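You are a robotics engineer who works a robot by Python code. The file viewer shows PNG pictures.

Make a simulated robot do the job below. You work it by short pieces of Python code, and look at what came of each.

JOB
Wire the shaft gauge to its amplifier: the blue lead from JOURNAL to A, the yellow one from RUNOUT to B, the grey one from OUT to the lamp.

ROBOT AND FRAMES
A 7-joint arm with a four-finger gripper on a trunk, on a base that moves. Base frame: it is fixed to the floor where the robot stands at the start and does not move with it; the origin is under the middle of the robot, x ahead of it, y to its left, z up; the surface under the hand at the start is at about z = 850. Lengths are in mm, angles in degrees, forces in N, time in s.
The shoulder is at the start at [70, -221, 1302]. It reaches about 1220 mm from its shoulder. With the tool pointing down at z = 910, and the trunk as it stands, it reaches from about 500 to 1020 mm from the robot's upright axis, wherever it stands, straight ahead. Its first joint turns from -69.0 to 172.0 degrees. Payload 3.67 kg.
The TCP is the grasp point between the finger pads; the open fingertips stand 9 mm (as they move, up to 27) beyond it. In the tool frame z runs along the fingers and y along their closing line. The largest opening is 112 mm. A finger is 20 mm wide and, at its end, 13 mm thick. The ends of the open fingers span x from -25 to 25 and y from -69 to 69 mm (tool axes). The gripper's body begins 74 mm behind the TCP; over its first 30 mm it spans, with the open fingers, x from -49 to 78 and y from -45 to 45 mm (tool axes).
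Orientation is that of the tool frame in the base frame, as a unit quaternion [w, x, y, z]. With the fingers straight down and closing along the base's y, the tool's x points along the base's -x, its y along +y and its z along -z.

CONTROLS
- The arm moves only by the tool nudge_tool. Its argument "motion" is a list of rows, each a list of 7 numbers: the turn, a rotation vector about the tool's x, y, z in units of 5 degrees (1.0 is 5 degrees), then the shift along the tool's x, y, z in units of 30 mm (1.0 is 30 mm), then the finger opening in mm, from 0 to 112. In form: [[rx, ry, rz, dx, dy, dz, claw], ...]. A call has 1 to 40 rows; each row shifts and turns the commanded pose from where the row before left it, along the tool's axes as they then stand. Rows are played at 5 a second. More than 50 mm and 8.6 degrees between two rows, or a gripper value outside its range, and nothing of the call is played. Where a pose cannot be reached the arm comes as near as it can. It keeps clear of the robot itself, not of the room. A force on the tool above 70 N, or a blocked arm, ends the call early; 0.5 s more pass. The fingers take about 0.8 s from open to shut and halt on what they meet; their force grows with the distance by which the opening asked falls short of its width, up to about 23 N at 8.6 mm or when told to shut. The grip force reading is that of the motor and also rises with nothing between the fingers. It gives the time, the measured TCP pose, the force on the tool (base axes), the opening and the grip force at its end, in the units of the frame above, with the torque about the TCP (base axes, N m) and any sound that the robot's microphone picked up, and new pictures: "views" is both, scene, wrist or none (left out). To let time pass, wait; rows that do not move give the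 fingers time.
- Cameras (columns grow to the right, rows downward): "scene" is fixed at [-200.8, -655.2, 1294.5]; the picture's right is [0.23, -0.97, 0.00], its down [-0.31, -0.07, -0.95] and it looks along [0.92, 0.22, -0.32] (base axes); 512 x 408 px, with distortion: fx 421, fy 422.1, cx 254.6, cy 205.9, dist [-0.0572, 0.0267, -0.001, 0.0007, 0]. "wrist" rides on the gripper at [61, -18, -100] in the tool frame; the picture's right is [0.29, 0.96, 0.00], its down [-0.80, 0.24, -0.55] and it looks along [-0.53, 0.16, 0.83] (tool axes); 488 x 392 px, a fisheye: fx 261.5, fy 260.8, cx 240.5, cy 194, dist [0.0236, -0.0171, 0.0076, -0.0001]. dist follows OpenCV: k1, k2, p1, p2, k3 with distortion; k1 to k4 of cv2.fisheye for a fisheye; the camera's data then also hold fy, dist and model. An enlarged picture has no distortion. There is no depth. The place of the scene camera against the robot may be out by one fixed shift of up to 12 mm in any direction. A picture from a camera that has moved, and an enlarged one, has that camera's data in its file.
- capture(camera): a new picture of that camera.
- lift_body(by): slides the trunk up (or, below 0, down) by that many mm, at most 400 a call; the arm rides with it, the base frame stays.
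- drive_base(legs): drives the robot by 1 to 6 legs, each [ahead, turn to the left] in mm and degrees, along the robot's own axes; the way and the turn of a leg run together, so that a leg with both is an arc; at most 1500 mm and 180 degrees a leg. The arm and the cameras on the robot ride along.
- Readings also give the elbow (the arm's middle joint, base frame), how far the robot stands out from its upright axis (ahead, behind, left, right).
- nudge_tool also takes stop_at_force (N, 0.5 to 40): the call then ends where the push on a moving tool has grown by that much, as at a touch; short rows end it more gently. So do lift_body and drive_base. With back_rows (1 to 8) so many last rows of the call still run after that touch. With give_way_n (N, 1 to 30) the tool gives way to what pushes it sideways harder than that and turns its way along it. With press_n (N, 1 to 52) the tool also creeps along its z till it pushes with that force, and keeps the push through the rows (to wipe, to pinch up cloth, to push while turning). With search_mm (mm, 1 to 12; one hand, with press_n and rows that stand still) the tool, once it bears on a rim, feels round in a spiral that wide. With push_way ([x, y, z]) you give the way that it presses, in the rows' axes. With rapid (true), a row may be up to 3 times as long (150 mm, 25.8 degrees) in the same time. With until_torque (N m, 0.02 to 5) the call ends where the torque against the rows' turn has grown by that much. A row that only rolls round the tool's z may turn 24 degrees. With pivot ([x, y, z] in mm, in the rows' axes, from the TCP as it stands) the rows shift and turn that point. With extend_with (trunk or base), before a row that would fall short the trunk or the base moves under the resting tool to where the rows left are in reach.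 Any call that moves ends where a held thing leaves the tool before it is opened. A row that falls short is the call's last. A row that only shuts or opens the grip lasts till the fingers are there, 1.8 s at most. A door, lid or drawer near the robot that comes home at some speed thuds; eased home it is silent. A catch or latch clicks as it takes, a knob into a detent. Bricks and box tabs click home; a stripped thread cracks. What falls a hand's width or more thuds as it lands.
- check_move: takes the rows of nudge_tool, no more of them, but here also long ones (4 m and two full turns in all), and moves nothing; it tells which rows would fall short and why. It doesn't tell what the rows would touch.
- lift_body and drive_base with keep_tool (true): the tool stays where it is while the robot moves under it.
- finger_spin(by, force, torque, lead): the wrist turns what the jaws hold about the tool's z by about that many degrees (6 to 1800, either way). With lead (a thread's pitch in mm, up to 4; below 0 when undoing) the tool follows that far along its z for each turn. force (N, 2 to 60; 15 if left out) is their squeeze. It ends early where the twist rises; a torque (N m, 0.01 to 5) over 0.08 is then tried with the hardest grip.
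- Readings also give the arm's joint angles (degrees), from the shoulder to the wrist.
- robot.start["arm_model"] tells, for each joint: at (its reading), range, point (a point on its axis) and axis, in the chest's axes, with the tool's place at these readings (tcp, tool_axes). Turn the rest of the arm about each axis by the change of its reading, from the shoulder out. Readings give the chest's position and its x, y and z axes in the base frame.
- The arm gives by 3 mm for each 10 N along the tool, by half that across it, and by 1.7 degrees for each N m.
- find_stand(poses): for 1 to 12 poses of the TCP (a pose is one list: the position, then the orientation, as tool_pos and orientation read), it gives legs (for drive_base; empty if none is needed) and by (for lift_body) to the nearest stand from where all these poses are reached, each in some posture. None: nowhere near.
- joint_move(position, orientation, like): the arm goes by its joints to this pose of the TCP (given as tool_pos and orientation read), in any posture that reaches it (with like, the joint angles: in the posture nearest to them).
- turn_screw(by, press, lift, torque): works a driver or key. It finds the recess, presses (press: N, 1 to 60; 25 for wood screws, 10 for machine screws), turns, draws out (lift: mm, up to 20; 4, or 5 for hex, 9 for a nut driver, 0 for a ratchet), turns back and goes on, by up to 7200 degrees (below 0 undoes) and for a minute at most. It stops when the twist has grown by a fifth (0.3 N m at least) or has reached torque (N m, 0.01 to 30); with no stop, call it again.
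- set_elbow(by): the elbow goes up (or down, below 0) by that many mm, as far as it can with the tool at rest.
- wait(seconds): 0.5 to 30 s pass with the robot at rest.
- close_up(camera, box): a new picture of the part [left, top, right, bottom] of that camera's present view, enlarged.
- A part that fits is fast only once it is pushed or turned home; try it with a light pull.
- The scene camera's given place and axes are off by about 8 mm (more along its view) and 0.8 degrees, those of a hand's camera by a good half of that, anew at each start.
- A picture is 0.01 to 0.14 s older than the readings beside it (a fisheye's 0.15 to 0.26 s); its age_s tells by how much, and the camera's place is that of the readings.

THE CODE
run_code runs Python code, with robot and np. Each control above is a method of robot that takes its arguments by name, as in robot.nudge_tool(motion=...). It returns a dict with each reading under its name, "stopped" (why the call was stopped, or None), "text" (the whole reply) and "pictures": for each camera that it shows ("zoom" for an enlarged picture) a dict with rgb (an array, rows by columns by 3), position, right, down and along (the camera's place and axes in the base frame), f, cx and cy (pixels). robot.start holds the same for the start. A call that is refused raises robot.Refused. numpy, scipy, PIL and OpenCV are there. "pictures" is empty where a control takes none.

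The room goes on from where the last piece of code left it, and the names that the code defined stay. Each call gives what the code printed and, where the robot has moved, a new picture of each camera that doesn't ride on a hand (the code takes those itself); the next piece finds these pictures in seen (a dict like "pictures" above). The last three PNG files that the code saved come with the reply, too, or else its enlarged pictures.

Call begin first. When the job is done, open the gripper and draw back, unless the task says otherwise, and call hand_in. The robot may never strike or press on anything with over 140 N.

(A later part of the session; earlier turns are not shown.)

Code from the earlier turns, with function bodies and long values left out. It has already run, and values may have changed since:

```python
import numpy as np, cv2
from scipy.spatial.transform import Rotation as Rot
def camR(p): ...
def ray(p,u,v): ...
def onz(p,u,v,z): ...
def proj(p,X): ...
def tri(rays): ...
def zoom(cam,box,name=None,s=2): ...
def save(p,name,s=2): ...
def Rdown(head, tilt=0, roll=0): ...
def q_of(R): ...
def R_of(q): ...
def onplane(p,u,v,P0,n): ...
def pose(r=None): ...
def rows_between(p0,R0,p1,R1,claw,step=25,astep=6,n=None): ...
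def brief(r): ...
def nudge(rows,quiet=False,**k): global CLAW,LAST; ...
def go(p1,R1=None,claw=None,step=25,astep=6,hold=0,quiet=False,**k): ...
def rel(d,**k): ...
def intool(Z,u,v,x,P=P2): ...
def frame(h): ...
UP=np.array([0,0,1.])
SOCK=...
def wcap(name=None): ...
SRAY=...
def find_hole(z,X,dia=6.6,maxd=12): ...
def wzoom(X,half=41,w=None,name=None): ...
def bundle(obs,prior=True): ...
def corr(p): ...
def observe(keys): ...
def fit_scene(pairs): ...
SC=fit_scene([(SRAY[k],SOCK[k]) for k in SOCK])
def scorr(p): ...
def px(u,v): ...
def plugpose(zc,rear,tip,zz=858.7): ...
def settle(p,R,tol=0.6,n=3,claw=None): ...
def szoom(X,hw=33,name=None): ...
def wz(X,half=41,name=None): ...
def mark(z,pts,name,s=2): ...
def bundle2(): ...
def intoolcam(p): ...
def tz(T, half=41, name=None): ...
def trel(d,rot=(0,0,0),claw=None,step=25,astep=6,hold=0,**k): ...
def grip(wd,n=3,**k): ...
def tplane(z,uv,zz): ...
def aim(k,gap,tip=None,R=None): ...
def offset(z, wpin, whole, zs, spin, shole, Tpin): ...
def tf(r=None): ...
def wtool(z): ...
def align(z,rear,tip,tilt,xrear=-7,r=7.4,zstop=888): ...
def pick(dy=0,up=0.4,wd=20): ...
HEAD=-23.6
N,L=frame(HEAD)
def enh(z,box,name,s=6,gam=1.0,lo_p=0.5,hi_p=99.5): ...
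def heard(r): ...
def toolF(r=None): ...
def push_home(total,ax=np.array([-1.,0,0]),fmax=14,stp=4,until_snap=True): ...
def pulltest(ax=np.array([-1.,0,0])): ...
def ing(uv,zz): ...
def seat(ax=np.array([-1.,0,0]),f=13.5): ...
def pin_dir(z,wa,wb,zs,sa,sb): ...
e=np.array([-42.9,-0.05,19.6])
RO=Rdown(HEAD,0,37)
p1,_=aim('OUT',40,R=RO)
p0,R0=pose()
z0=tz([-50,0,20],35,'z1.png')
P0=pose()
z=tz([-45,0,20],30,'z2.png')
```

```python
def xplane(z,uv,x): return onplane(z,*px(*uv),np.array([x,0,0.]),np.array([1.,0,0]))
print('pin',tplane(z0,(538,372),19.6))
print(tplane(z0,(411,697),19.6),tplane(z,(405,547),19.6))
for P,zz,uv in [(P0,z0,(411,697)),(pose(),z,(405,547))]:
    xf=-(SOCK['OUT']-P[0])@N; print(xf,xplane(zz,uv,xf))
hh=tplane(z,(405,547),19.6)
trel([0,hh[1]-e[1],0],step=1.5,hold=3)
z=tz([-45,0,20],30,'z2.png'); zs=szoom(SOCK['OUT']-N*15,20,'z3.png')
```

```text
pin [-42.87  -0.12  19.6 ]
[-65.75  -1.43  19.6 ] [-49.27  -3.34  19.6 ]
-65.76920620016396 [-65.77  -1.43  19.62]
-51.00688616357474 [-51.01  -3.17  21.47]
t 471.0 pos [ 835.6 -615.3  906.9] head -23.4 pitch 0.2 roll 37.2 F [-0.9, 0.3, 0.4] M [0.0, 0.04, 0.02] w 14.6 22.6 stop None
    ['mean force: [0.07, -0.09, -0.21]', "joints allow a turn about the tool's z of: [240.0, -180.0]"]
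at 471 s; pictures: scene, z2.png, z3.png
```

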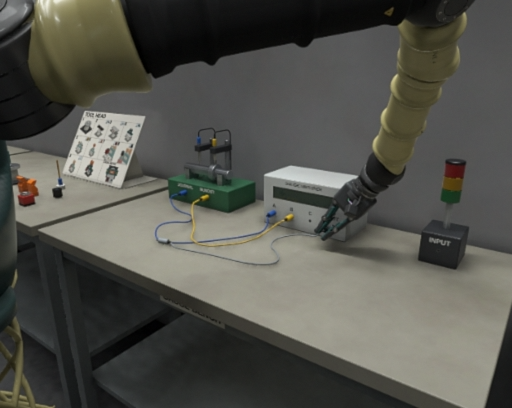

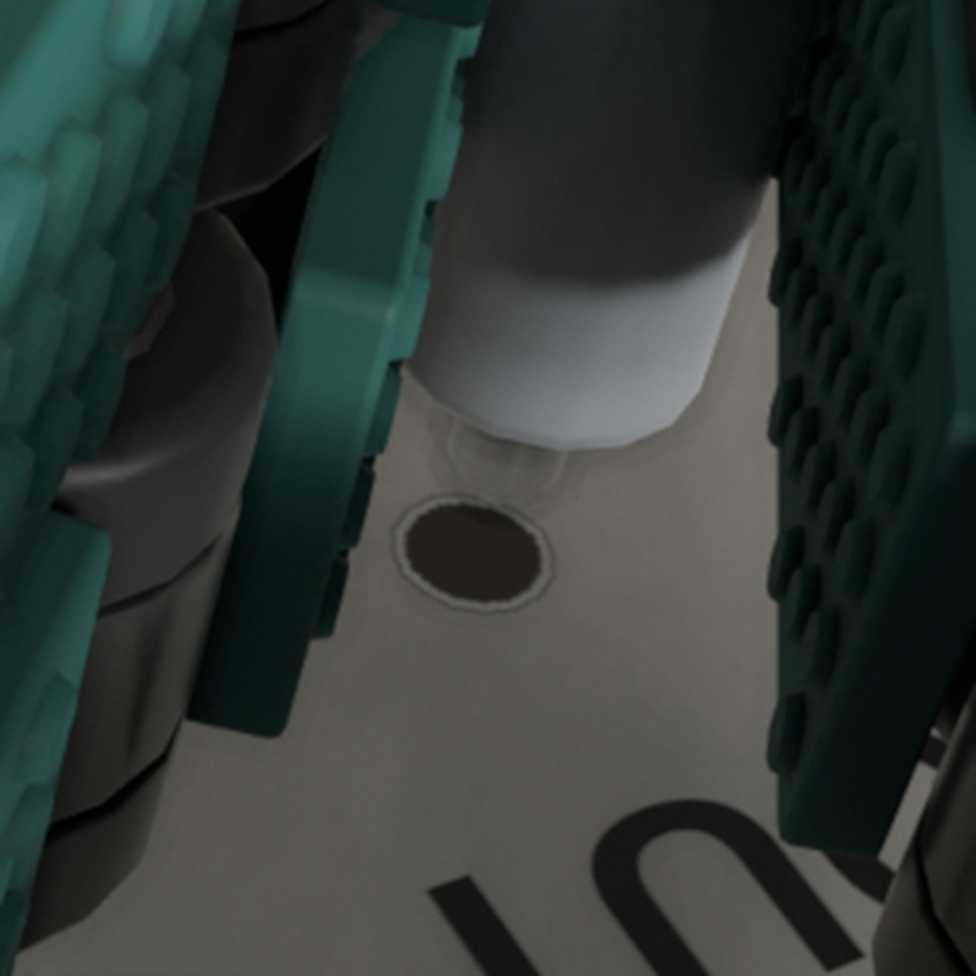

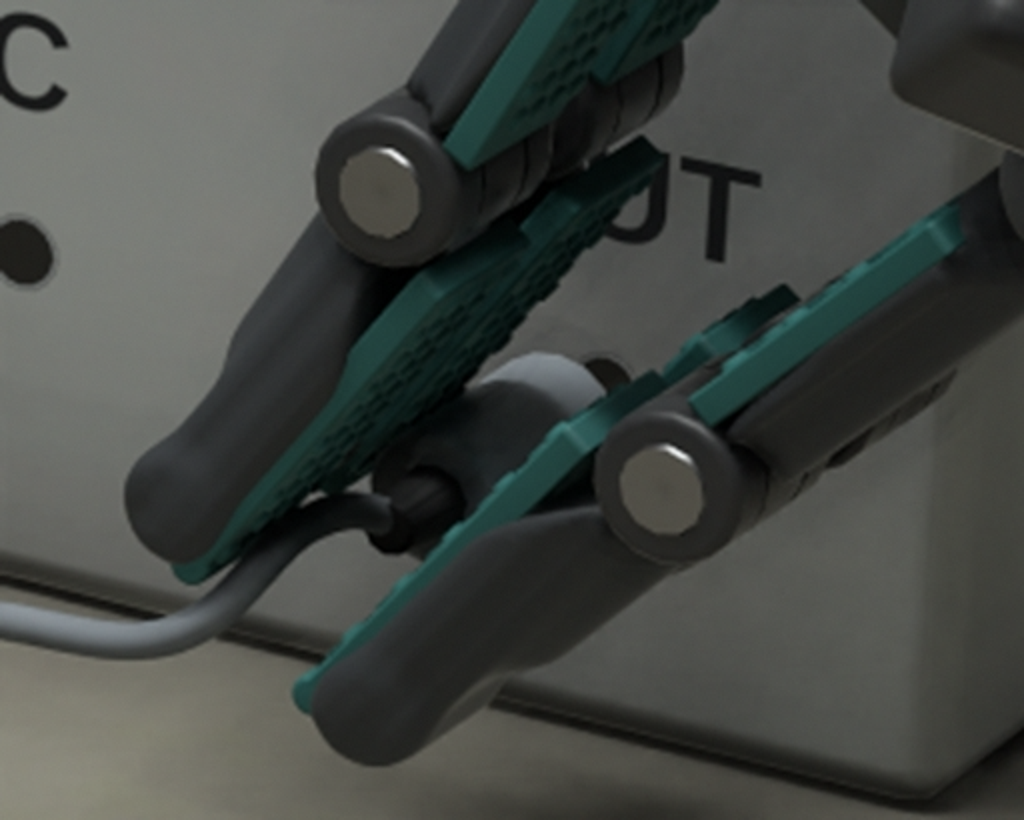

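```python
def shole(zs,k):
    o,d=SRAY[k]; d=Rot.from_rotvec(SC[:3],degrees=True).as_matrix()@d
    return (proj(zs,o+SC[3:6]+d*1200)+.25)*2
sh=shole(zs,'OUT'); print(sh,shole(zs,'C'))
Fc=np.array([-37.0,-0.05,19.6]); wp=(proj(z,Fc)+.25)*2; print(wp)
d=offset(z,wp,(473.5,552),zs,(550,416),sh,Fc)
print(tplane(z,(473.5,552),19.6), -(SOCK['OUT']-pose()[0])@N)
enh(zs,[440,320,680,520],'z1.png',8)
```

```text
[604.25 387.11] [ 21.47 252.41]
[537.31 362.06]
offset [-11.5   -0.48  -0.23] res [-0.24 -0.04 -0.16 -0.16]
[-48.71  -0.28  19.6 ] -51.7595646933981
at 471 s; pictures: z1.png
```

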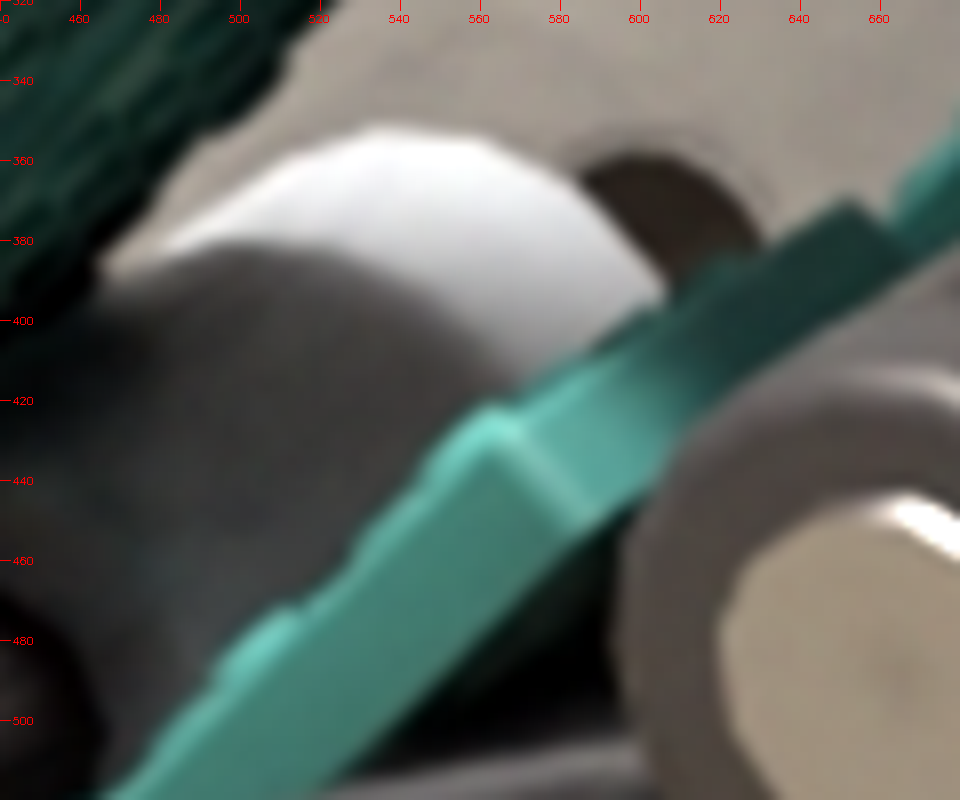

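```python
trel([0,-0.2,0.6],hold=1,quiet=True)
trel([-9,0,0],step=0.6,stop_at_force=3,hold=3); tf()
z=tz([-45,0,20],30,'z2.png'); enh(z,[380,340,660,600],'z1.png',6,lo_p=8)
```

```text
t 474.9 pos [ 842.5 -616.6  907. ] head -23.4 pitch 0.2 roll 36.9 F [0.7, -0.6, 0.7] M [-0.06, -0.01, -0.01] w 14.6 22.6 stop stopped in row 14: the force on the tool changed by as much as was asked; the commanded pose now lies on the row's line, as far along as the tool got
    ["joints allow a turn about the tool's z of: [240.0, -180.0]", "stopped in row 14: the force on the tool changed by as much as was asked; the commanded pose now lies on the row's line, as far along as the tool got"]
   tool F [-0.88  0.2  -0.72] tool M [ 0.05 -0.03 -0.01]
at 475 s; pictures: scene, z2.png, z1.png
```

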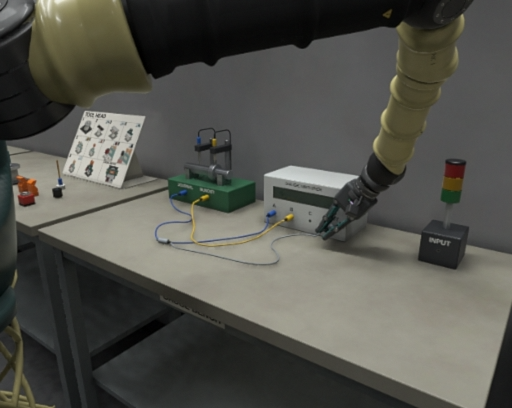

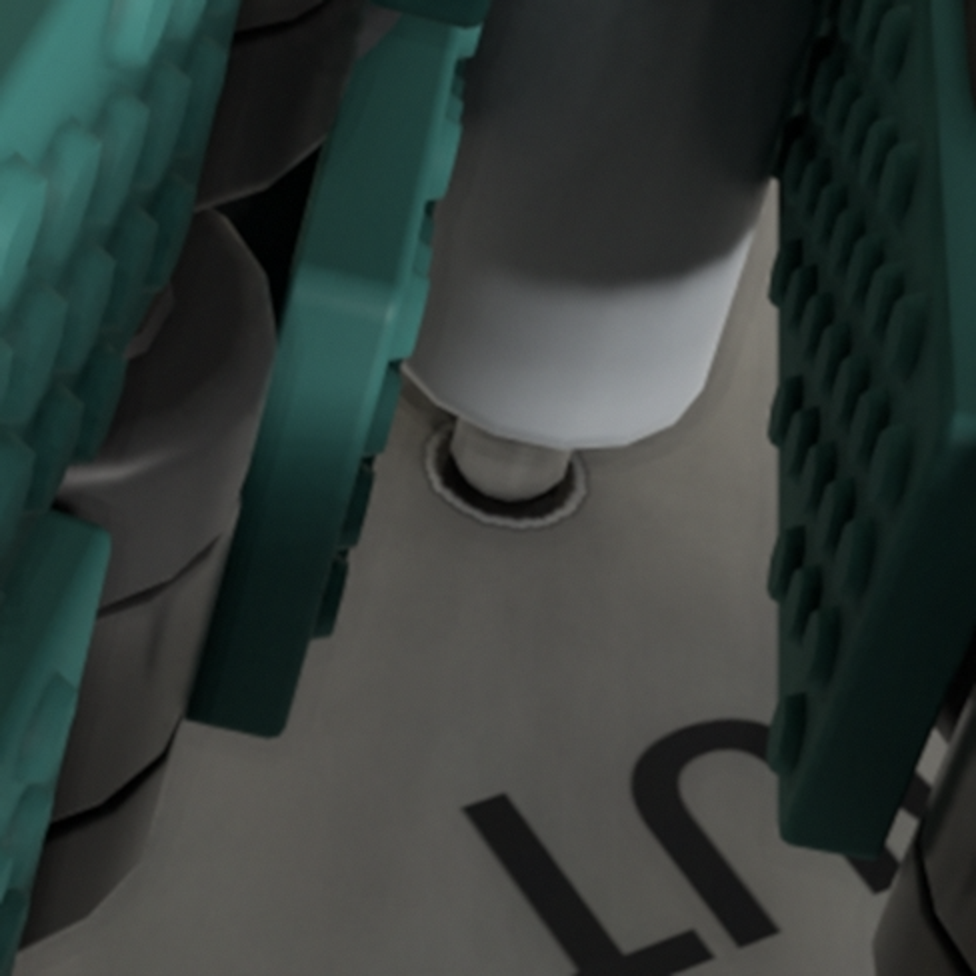

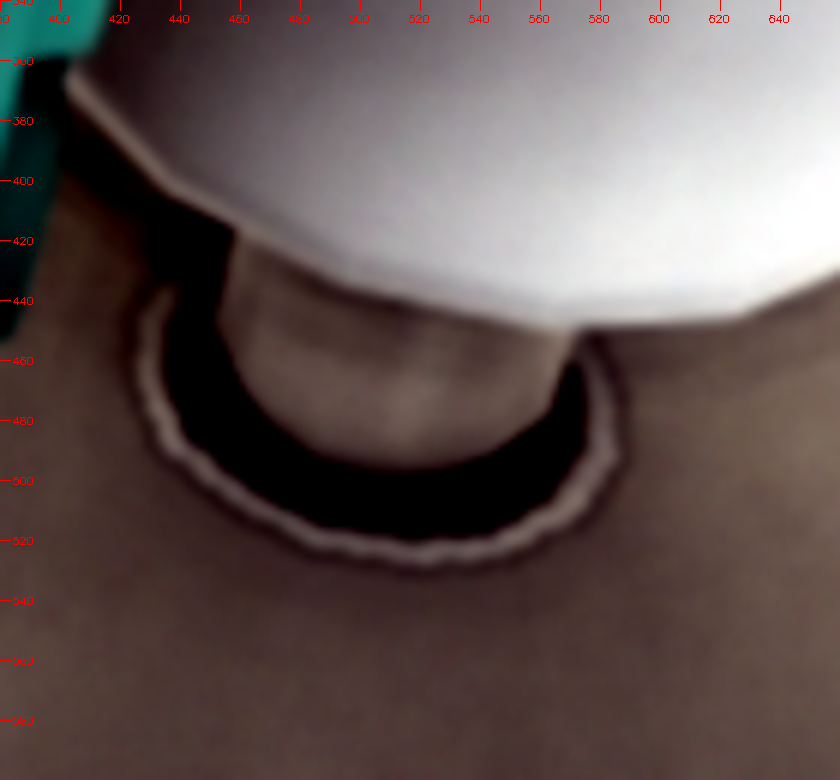

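```python
trel([0,-0.1,-0.3],hold=3); tf()
push_home(6,stp=1.5,fmax=10)
z=tz([-45,0,20],30,'z2.png')
```

```text
t 475.8 pos [ 842.8 -616.9  907.3] head -23.3 pitch 0.2 roll 37.0 F [1.0, 1.8, -0.6] M [0.02, -0.01, 0.09] w 14.6 22.8 stop None
    ['mean force: [0.2, 2.43, 0.08]', "joints allow a turn about the tool's z of: [240.0, -180.0]"]
   tool F [0.78 1.9  1.32] tool M [-0.02  0.05 -0.07]
1.5 pos [ 842.7 -617.6  906.1] n 1019.5 F [1.54 0.86 1.41] M [-0.01  0.09 -0.03] []
3.0 pos [ 843.1 -617.4  906.9] n 1019.8 F [ 3.39 -0.12  0.45] M [-0.    0.07 -0.02] []
4.5 pos [ 845.1 -618.5  907.5] n 1022.0 F [ 4.64 -0.25  0.58] M [0.   0.13 0.01] []
6.0 pos [ 845.6 -618.7  907.4] n 1022.6 F [ 6.94  0.44 -1.07] M [-0.04  0.1  -0.02] []
at 481 s; pictures: scene, z2.png
```

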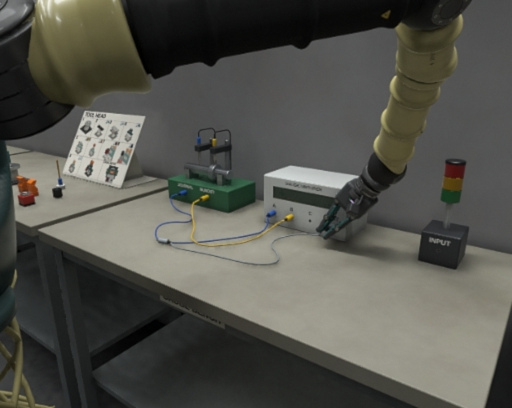

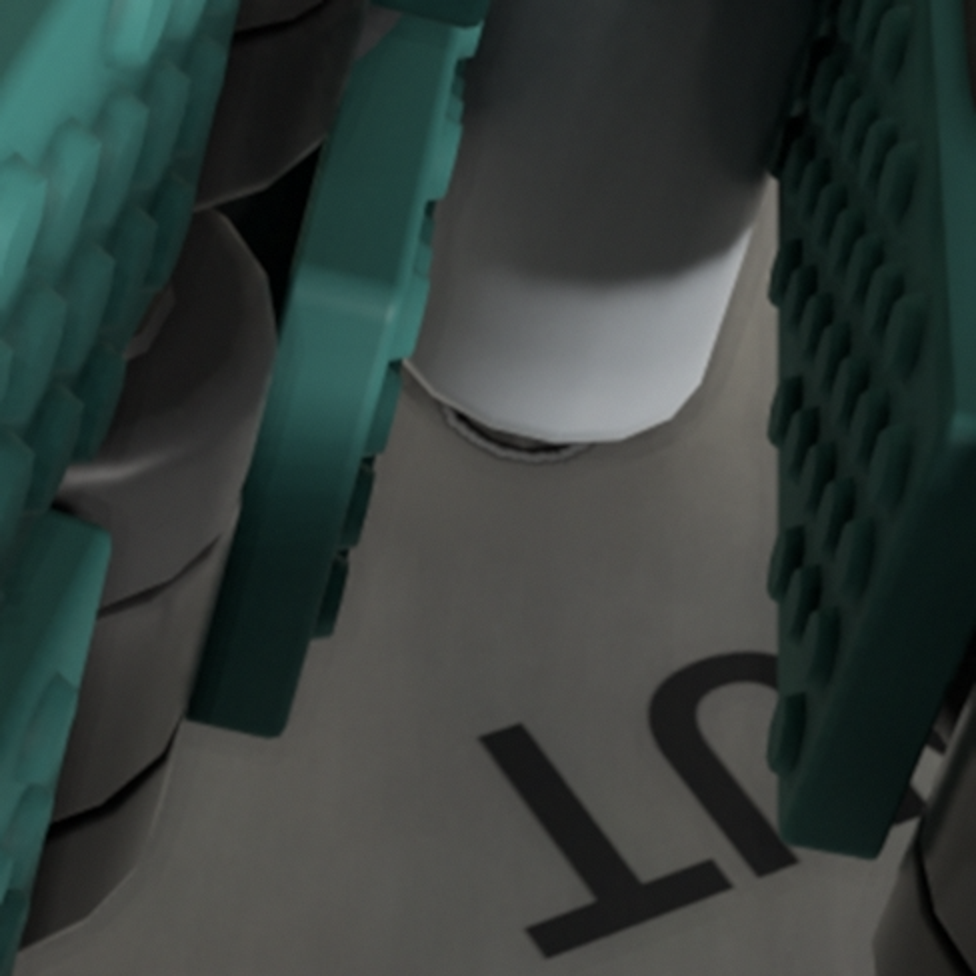

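```python
push_home(7.5,stp=1.5,fmax=15)
z=tz([-45,0,20],30,'z2.png'); zs=szoom(SOCK['OUT']-N*15,20,'z3.png')
```

```text
1.5 pos [ 846.7 -618.7  906.8] n 1023.6 F [8.41 0.01 1.59] M [ 0.03  0.19 -0.02] []
3.0 pos [ 846.2 -618.7  907.1] n 1023.1 F [11.04  0.39 -0.84] M [-0.03  0.2  -0.04] []
4.5 pos [ 849.3 -620.4  905.9] n 1026.6 F [ 7.92  1.03 -0.6 ] M [-0.03  0.15 -0.09] ['heard: snap']
at 484 s; pictures: scene, z2.png, z3.png
```

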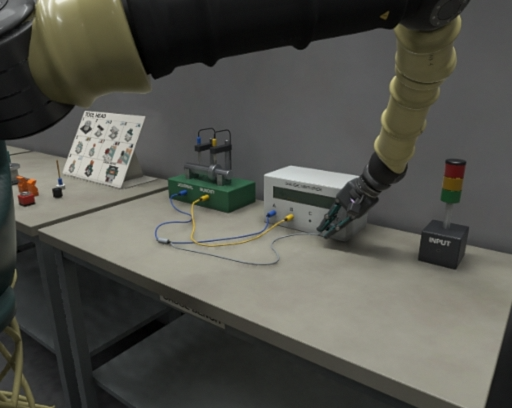

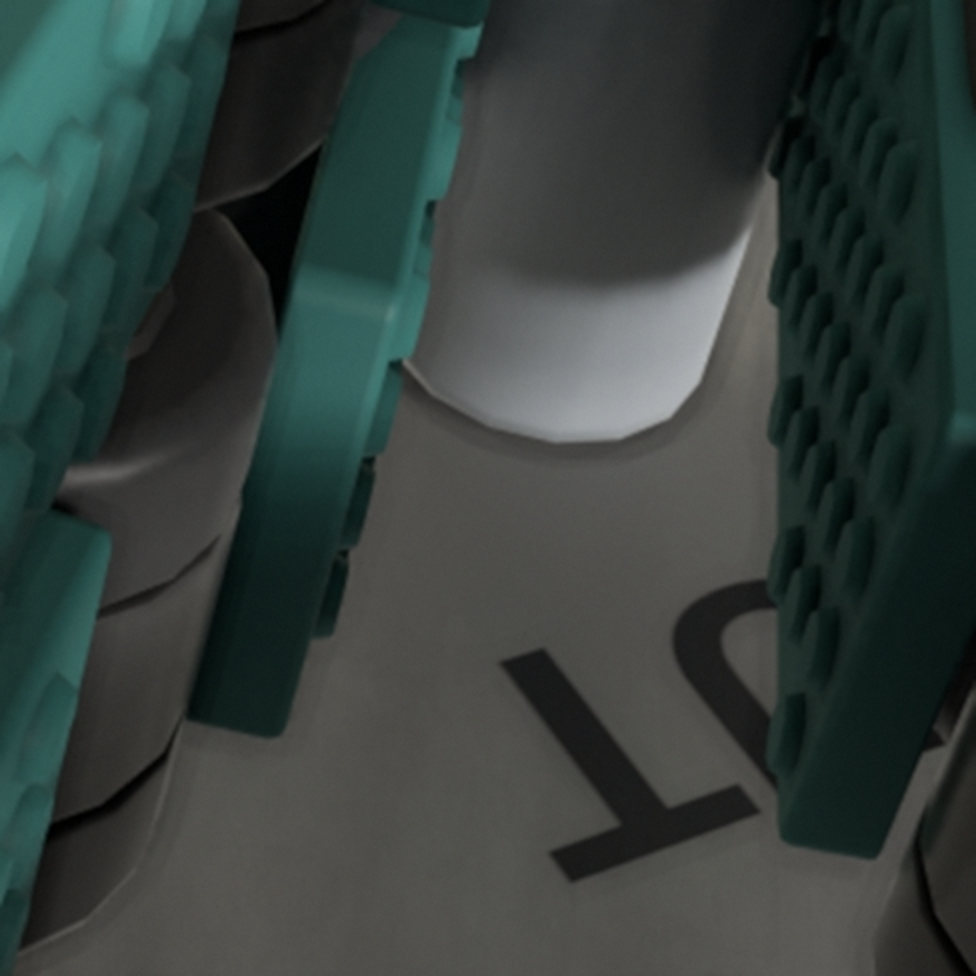

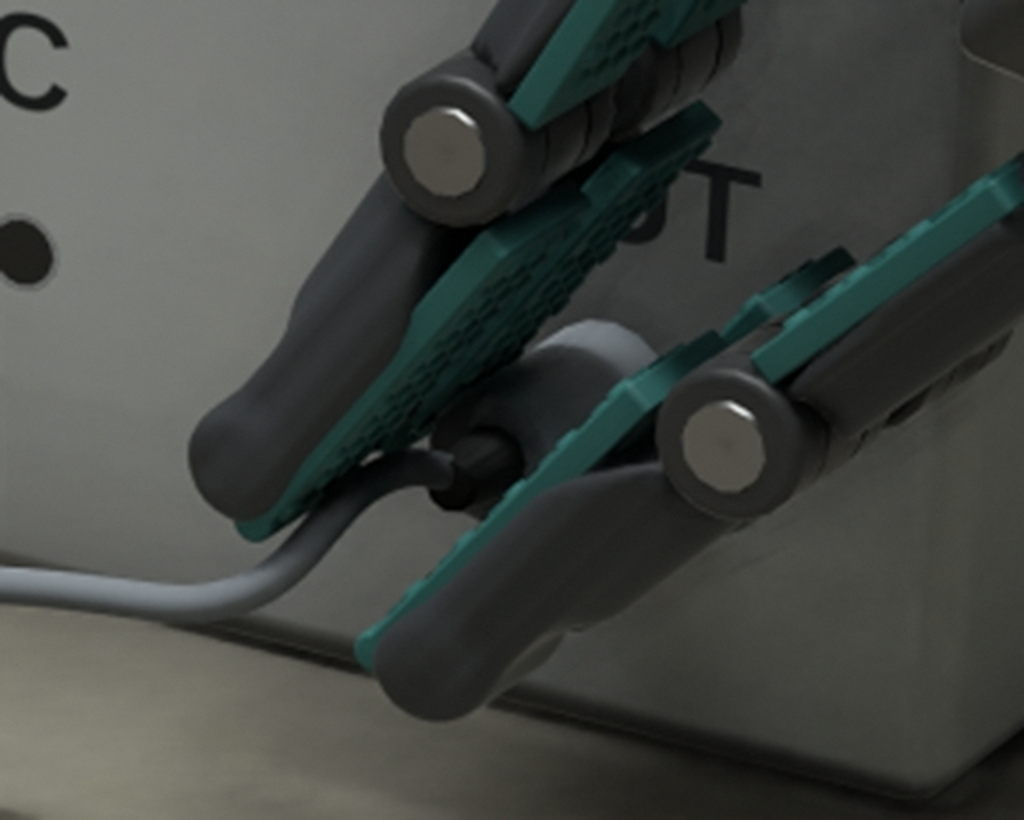

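```python
seat(); pulltest()
grip(21,2,quiet=True); grip(30,2)
trel([4,0,-28],step=4,stop_at_force=4); 
go(pose()[0]-N*70+UP*40,step=12)
go(pose()[0]-N*40+UP*50,Rdown(HEAD),step=12,astep=4)
go([770,-330,1010],Rdown(30),step=25,quiet=True)
_=szoom(SOCK['C']-N*15,45,'z2.png')
zs=scorr(zoom('scene',[135,215,201,268],'z1.png'))
```

```text
seat [8.26 0.5  0.64] 1026.7 []
seat [10.34  1.08 -1.15] 1029.0 []
seat [12.28  0.56  0.65] 1029.0 []
seat [14.42  0.38 -1.9 ] 1029.0 []
seat [15.58  0.03  0.41] 1029.2 []
[6.36 0.53 1.95] 1029.1 []
[6.39 0.74 2.17] 1029.1 []
[3.52 1.45 0.24] 1029.0 []
[3.22 0.99 0.48] 1029.0 []
[0.61 1.06 2.9 ] 1029.0 []
[-1.67  2.02  0.46] 1028.9 []
[-1.97  2.41  0.26] 1028.9 []
[-6.14  0.11  1.93] 1028.9 []
back [-2.38  0.66  1.32] 1028.9 []
back [-2.17  0.72  1.09] 1028.9 []
back [1.78 1.37 1.2 ] 1029.0 []
back [1.98 1.39 1.83] 1029.0 []
back [5.19 1.89 1.13] 1029.0 []
t 504.0 pos [ 851.1 -620.8  906.5] head -23.4 pitch -0.3 roll 37.4 F [0.3, -0.7, 0.0] M [-0.01, -0.01, -0.01] w 29.5 0.1 stop None
    ['mean force: [-0.06, 0.25, -0.05]', "joints allow a turn about the tool's z of: [230.0, -180.0]"]
t 506.0 pos [ 840.9 -633.8  928.6] head -23.9 pitch 0.2 roll 37.0 F [0.2, -0.2, 0.5] M [0.01, 0.02, -0.03] w 29.5 0.1 stop None
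    ["joints allow a turn about the tool's z of: [230.0, -180.0]"]
t 507.8 pos [ 775.6 -606.3  968.1] head -23.8 pitch 0.3 roll 36.9 F [-0.6, -0.4, -0.5] M [-0.03, 0.03, 0.02] w 29.5 0.0 stop None
    ["joints allow a turn about the tool's z of: [240.0, -190.0]"]
t 510.2 pos [ 741.  -591.  1017.1] head -23.4 pitch -0.2 roll 0.4 F [-0.2, 0.1, 0.3] M [-0.03, 0.01, 0.01] w 29.5 0.1 stop None
    ["joints allow a turn about the tool's z of: [230.0, -220.0]"]
at 513 s; pictures: scene, z2.png, z1.png
```

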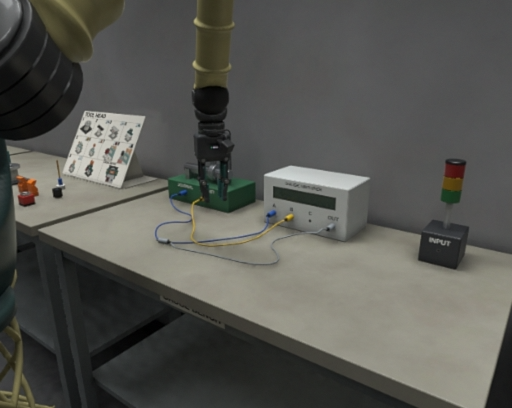

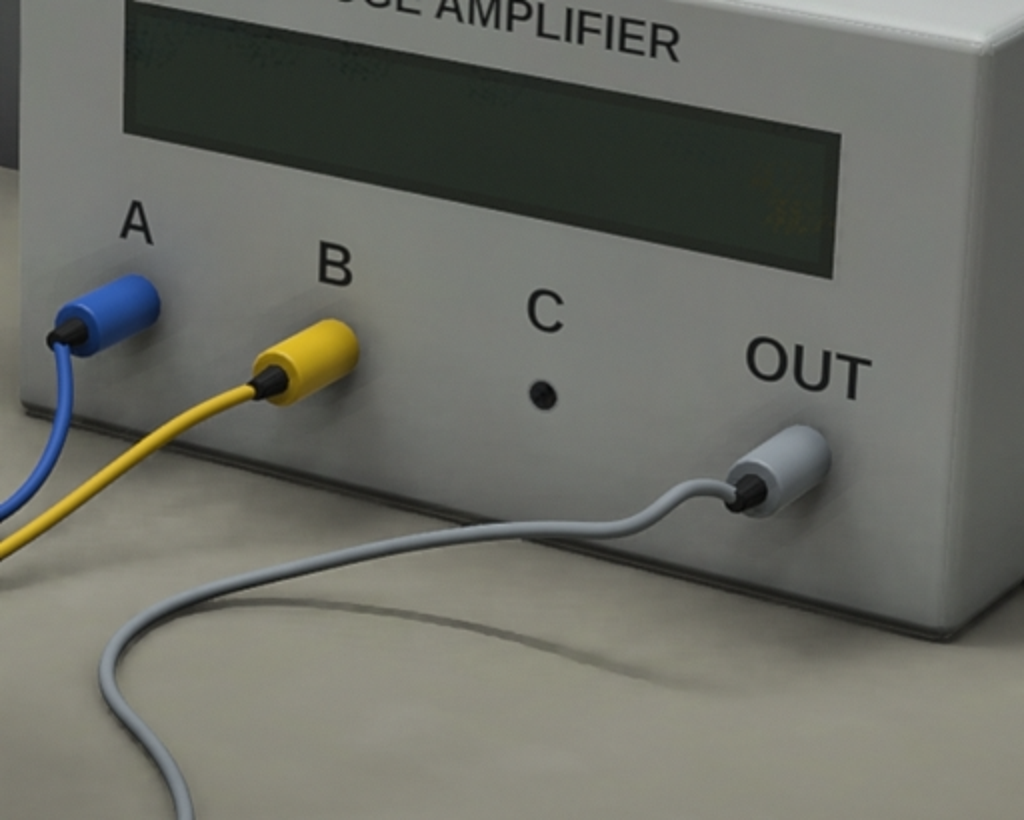

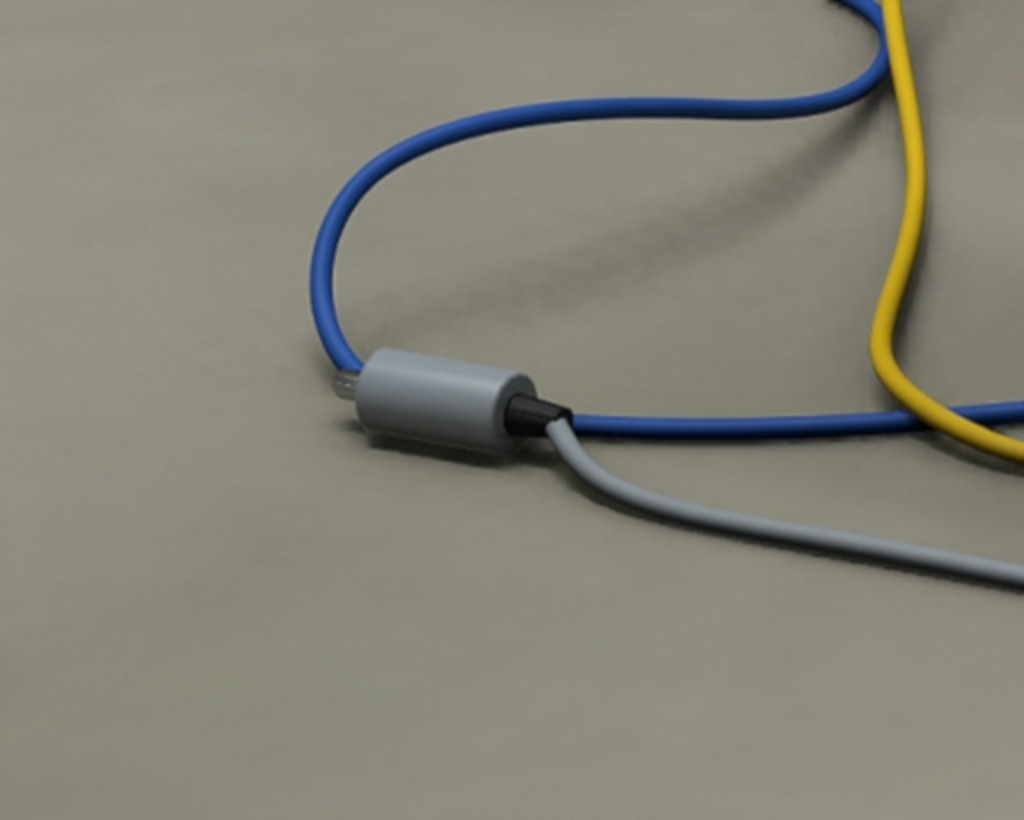

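```python
a,h=plugpose(zs,(515,413),(340,383),857.6)
dirv=frame(h)[0]; g=a-dirv*10; g[2]=945
go(g+[0,0,30],Rdown(h),step=20,claw=60,quiet=True); go(g,Rdown(h),step=15,hold=3)
z=tz([5,0,85],90,'z1.png'); w=wcap('w.png')
```

```text
rear [ 764.03 -197.93  857.6 ] tip [ 769.91 -162.61  857.6 ] len 35.80934696911047 head 80.55940179598421
t 516.6 pos [ 762.8 -206.   945.2] head 80.6 pitch 0.1 roll 0.1 F [-0.7, -0.3, 0.2] M [-0.04, 0.01, -0.02] w 59.8 0.1 stop None
    ['mean force: [-0.14, -0.33, -0.37]', "joints allow a turn about the tool's z of: [220.0, -160.0]"]
at 517 s; pictures: scene, z1.png, w.png
```

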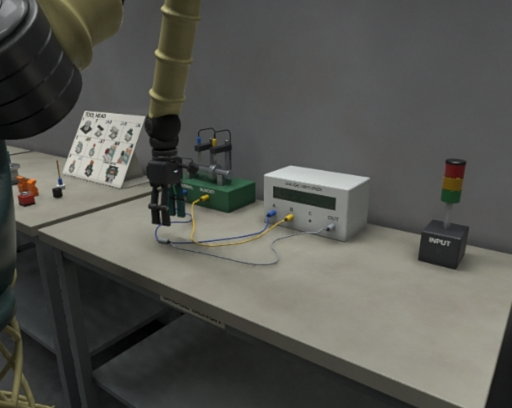

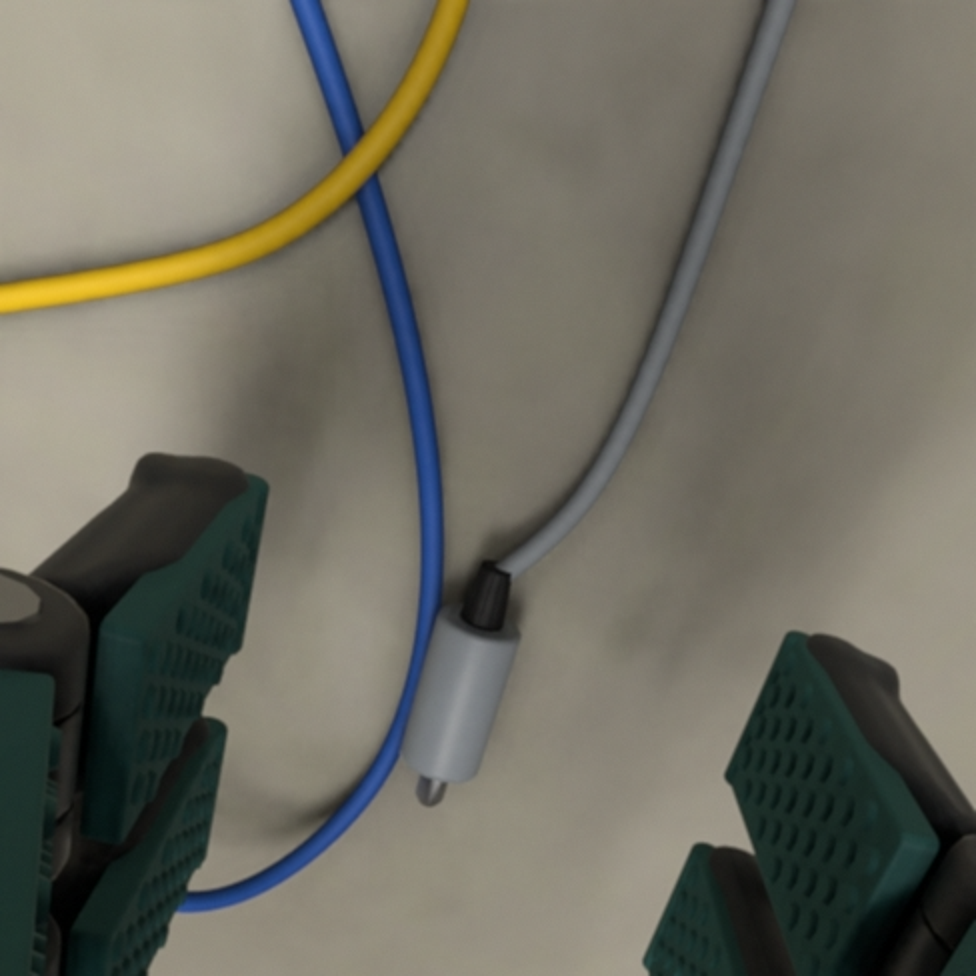

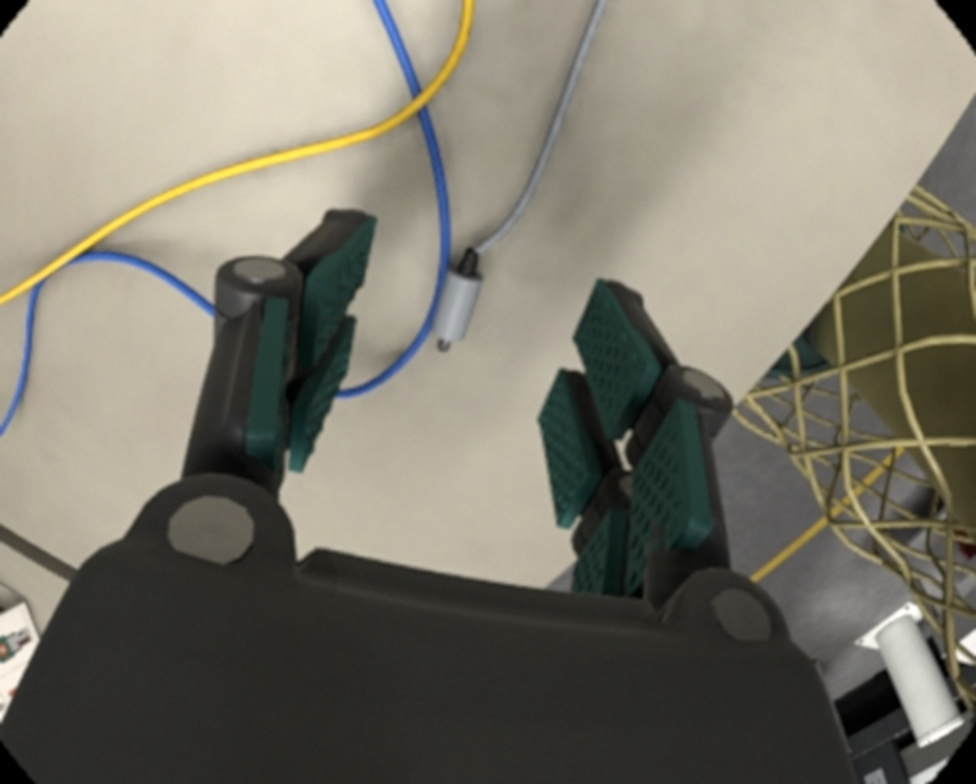

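```python
zb=wtool(z); a,h=plugpose(zb,(481,625),(431,792),857.6)
Rg=Rdown(h); g=a-Rg@np.array([-5.5,0,19.5])
print('grey',[ing(uv,853) for uv in [(510,568),(560,525),(605,465),(645,385)]])
print('blue',[ing(uv,852.5) for uv in [(420,400),(432,520),(428,610),(405,710),(370,785),(310,850)]])
g1=g+Rg@np.array([0,9,0]); g1[2]=897
go(g1,Rg,claw=40,step=10,hold=3)
z=tz([-5,0,35],85,'z1.png')
```

```text
rear [ 763.1  -197.35  857.6 ] tip [ 768.99 -164.04  857.6 ] len 33.81921465965796 head 79.97117667850043
grey [array([3.85, 2.33]), array([13.19,  8.18]), array([24.45, 12.13]), array([37.65, 14.1 ])]
blue [array([ 25.36, -18.8 ]), array([  7.74, -12.29]), array([-7.48, -9.06]), array([-27.03,  -8.35]), array([-44.03, -10.97]), array([-61.58, -18.98])]
t 518.3 pos [ 754.7 -201.6  897.1] head 80.0 pitch 0.1 roll 0.1 F [-0.7, -0.5, 0.1] M [0.0, 0.03, 0.02] w 39.5 0.1 stop None
    ['mean force: [0.06, 0.26, -0.3]', "joints allow a turn about the tool's z of: [250.0, -170.0]"]
at 518 s; pictures: scene, z1.png
```

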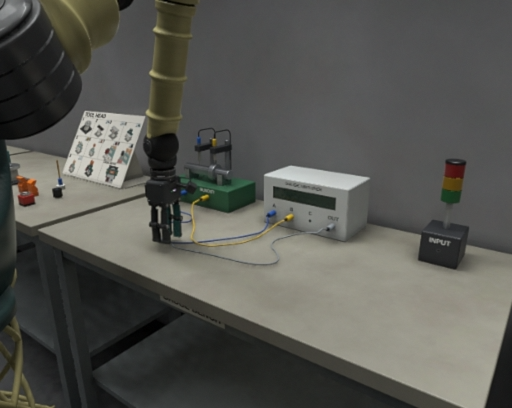

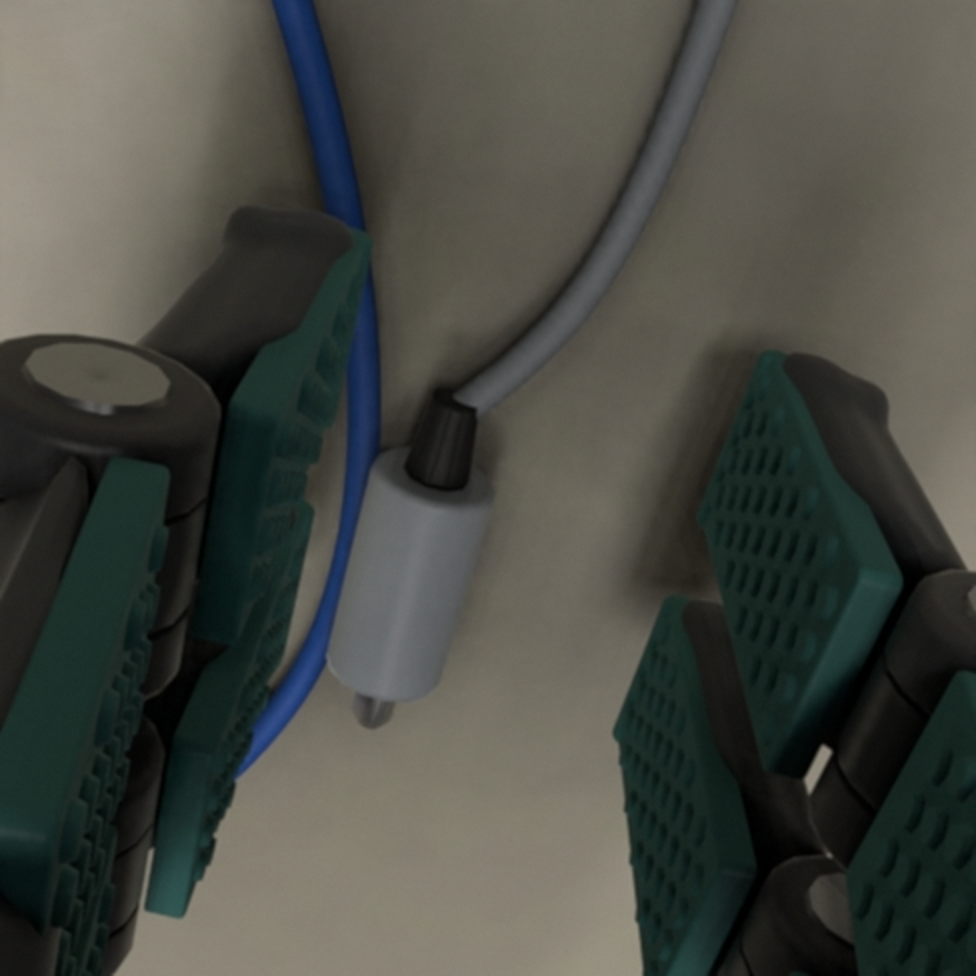

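```python
trel([0,0,13.5],step=1.5,stop_at_force=2.5,hold=2)
z=tz([-5,0,25],85,'z2.png')
trel([0,26,0],step=2,stop_at_force=3,hold=4)
z=tz([-5,0,25],85,'z1.png'); _=szoom(pose()[0]-[0,0,15],36,'z3.png')
```

```text
t 520.7 pos [ 754.4 -202.   884. ] head 80.2 pitch 0.1 roll 0.1 F [0.1, 0.1, -0.3] M [0.03, 0.0, 0.02] w 39.5 0.0 stop None
    ['mean force: [0.08, -0.28, 0.35]', "joints allow a turn about the tool's z of: [260.0, -170.0]"]
t 524.3 pos [ 728.8 -197.4  883. ] head 80.2 pitch 0.1 roll 0.1 F [0.1, -0.2, -0.6] M [0.03, 0.05, 0.04] w 39.5 0.1 stop None
    ['mean force: [-0.01, 0.14, 0.39]', "joints allow a turn about the tool's z of: [270.0, -170.0]"]
at 524 s; pictures: scene, z2.png, z1.png, z3.png
```

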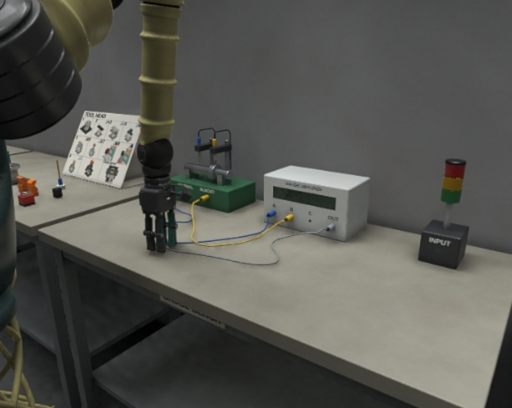

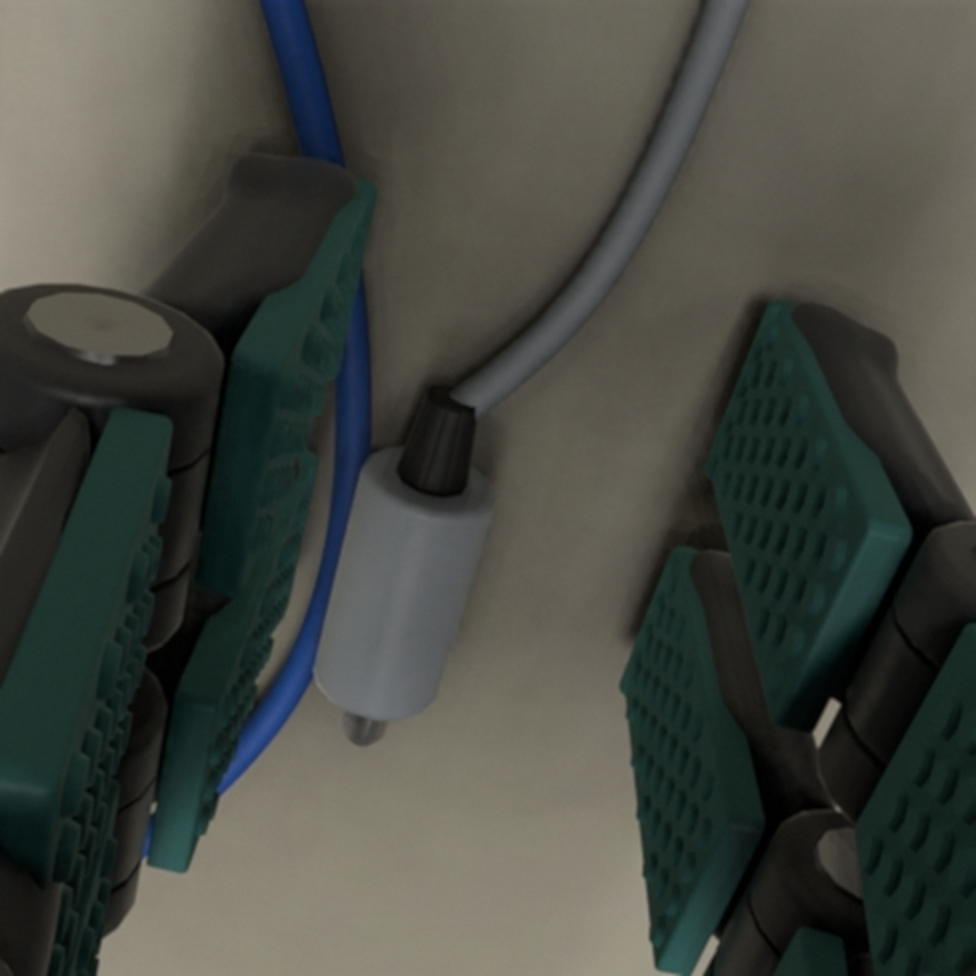

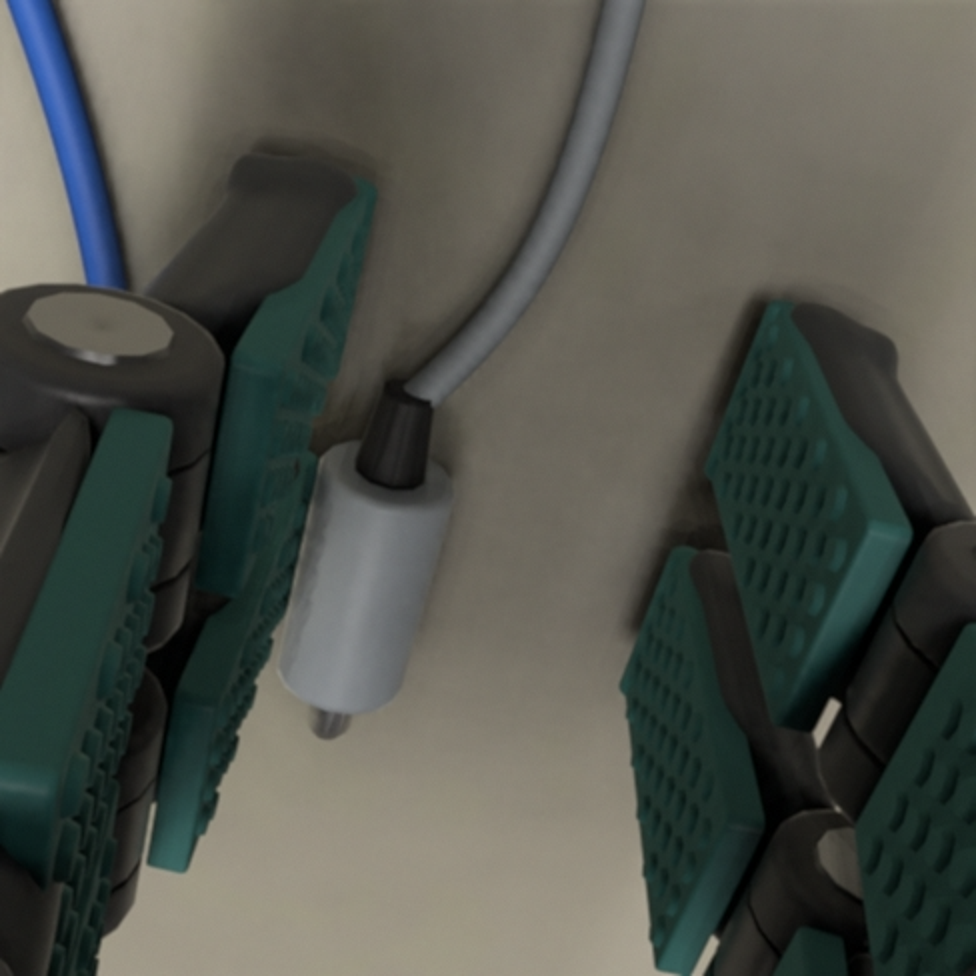

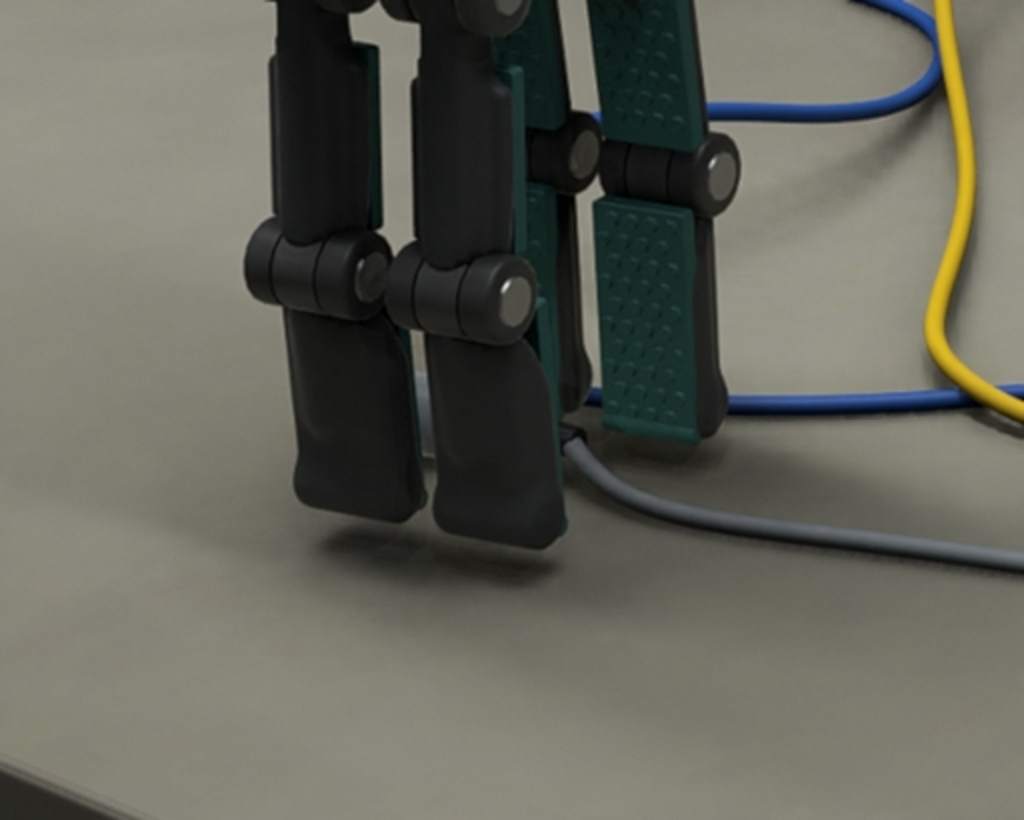

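```python
trel([0,0,3],step=1,stop_at_force=2.5,quiet=True)
nudge([[0,0,0,0,0,0,wd] for wd in (36,32,28,24,24,24)],quiet=True)
z=tz([-15,0,20],70,'z1.png')
pick(0,up=0.3,wd=19)
trel([0,0,-10],step=3,quiet=True); trel([10,0,-8],step=5,hold=6)
z=tz([-25,0,20],50,'z2.png'); p,R=pose(); zs=szoom(p+R@np.array([-15,0,15]),22,'z3.png')
```

```text
t 528.0 pos [ 728.7 -197.5  877.1] head 80.2 pitch 0.1 roll 0.1 F [0.7, 0.7, 0.3] M [-0.01, -0.01, 0.03] w 23.6 0.1 stop stopped in row 5: the force on the tool changed by as much as was asked; the commanded pose now lies on the row's line, as far along as the tool got
    ["joints allow a turn about the tool's z of: [270.0, -170.0]", "stopped in row 5: the force on the tool changed by as much as was asked; the commanded pose now lies on the row's line, as far along as the tool got"]
t 530.7 pos [ 729.1 -197.9  876.7] head 80.2 pitch 0.1 roll 0.2 F [-1.0, -0.4, 0.3] M [0.03, -0.02, 0.01] w 14.7 23.0 stop None
    ['mean force: [-0.14, 0.27, 0.24]', "joints allow a turn about the tool's z of: [270.0, -170.0]"]
t 533.7 pos [ 728.  -207.8  894.4] head 80.0 pitch 0.1 roll 0.2 F [-0.1, 0.2, -0.4] M [0.01, 0.02, -0.02] w 14.7 23.2 stop None
    ['mean force: [0.15, 0.05, -0.35]', "joints allow a turn about the tool's z of: [270.0, -170.0]"]
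at 534 s; pictures: scene, z1.png, z2.png, z3.png
```

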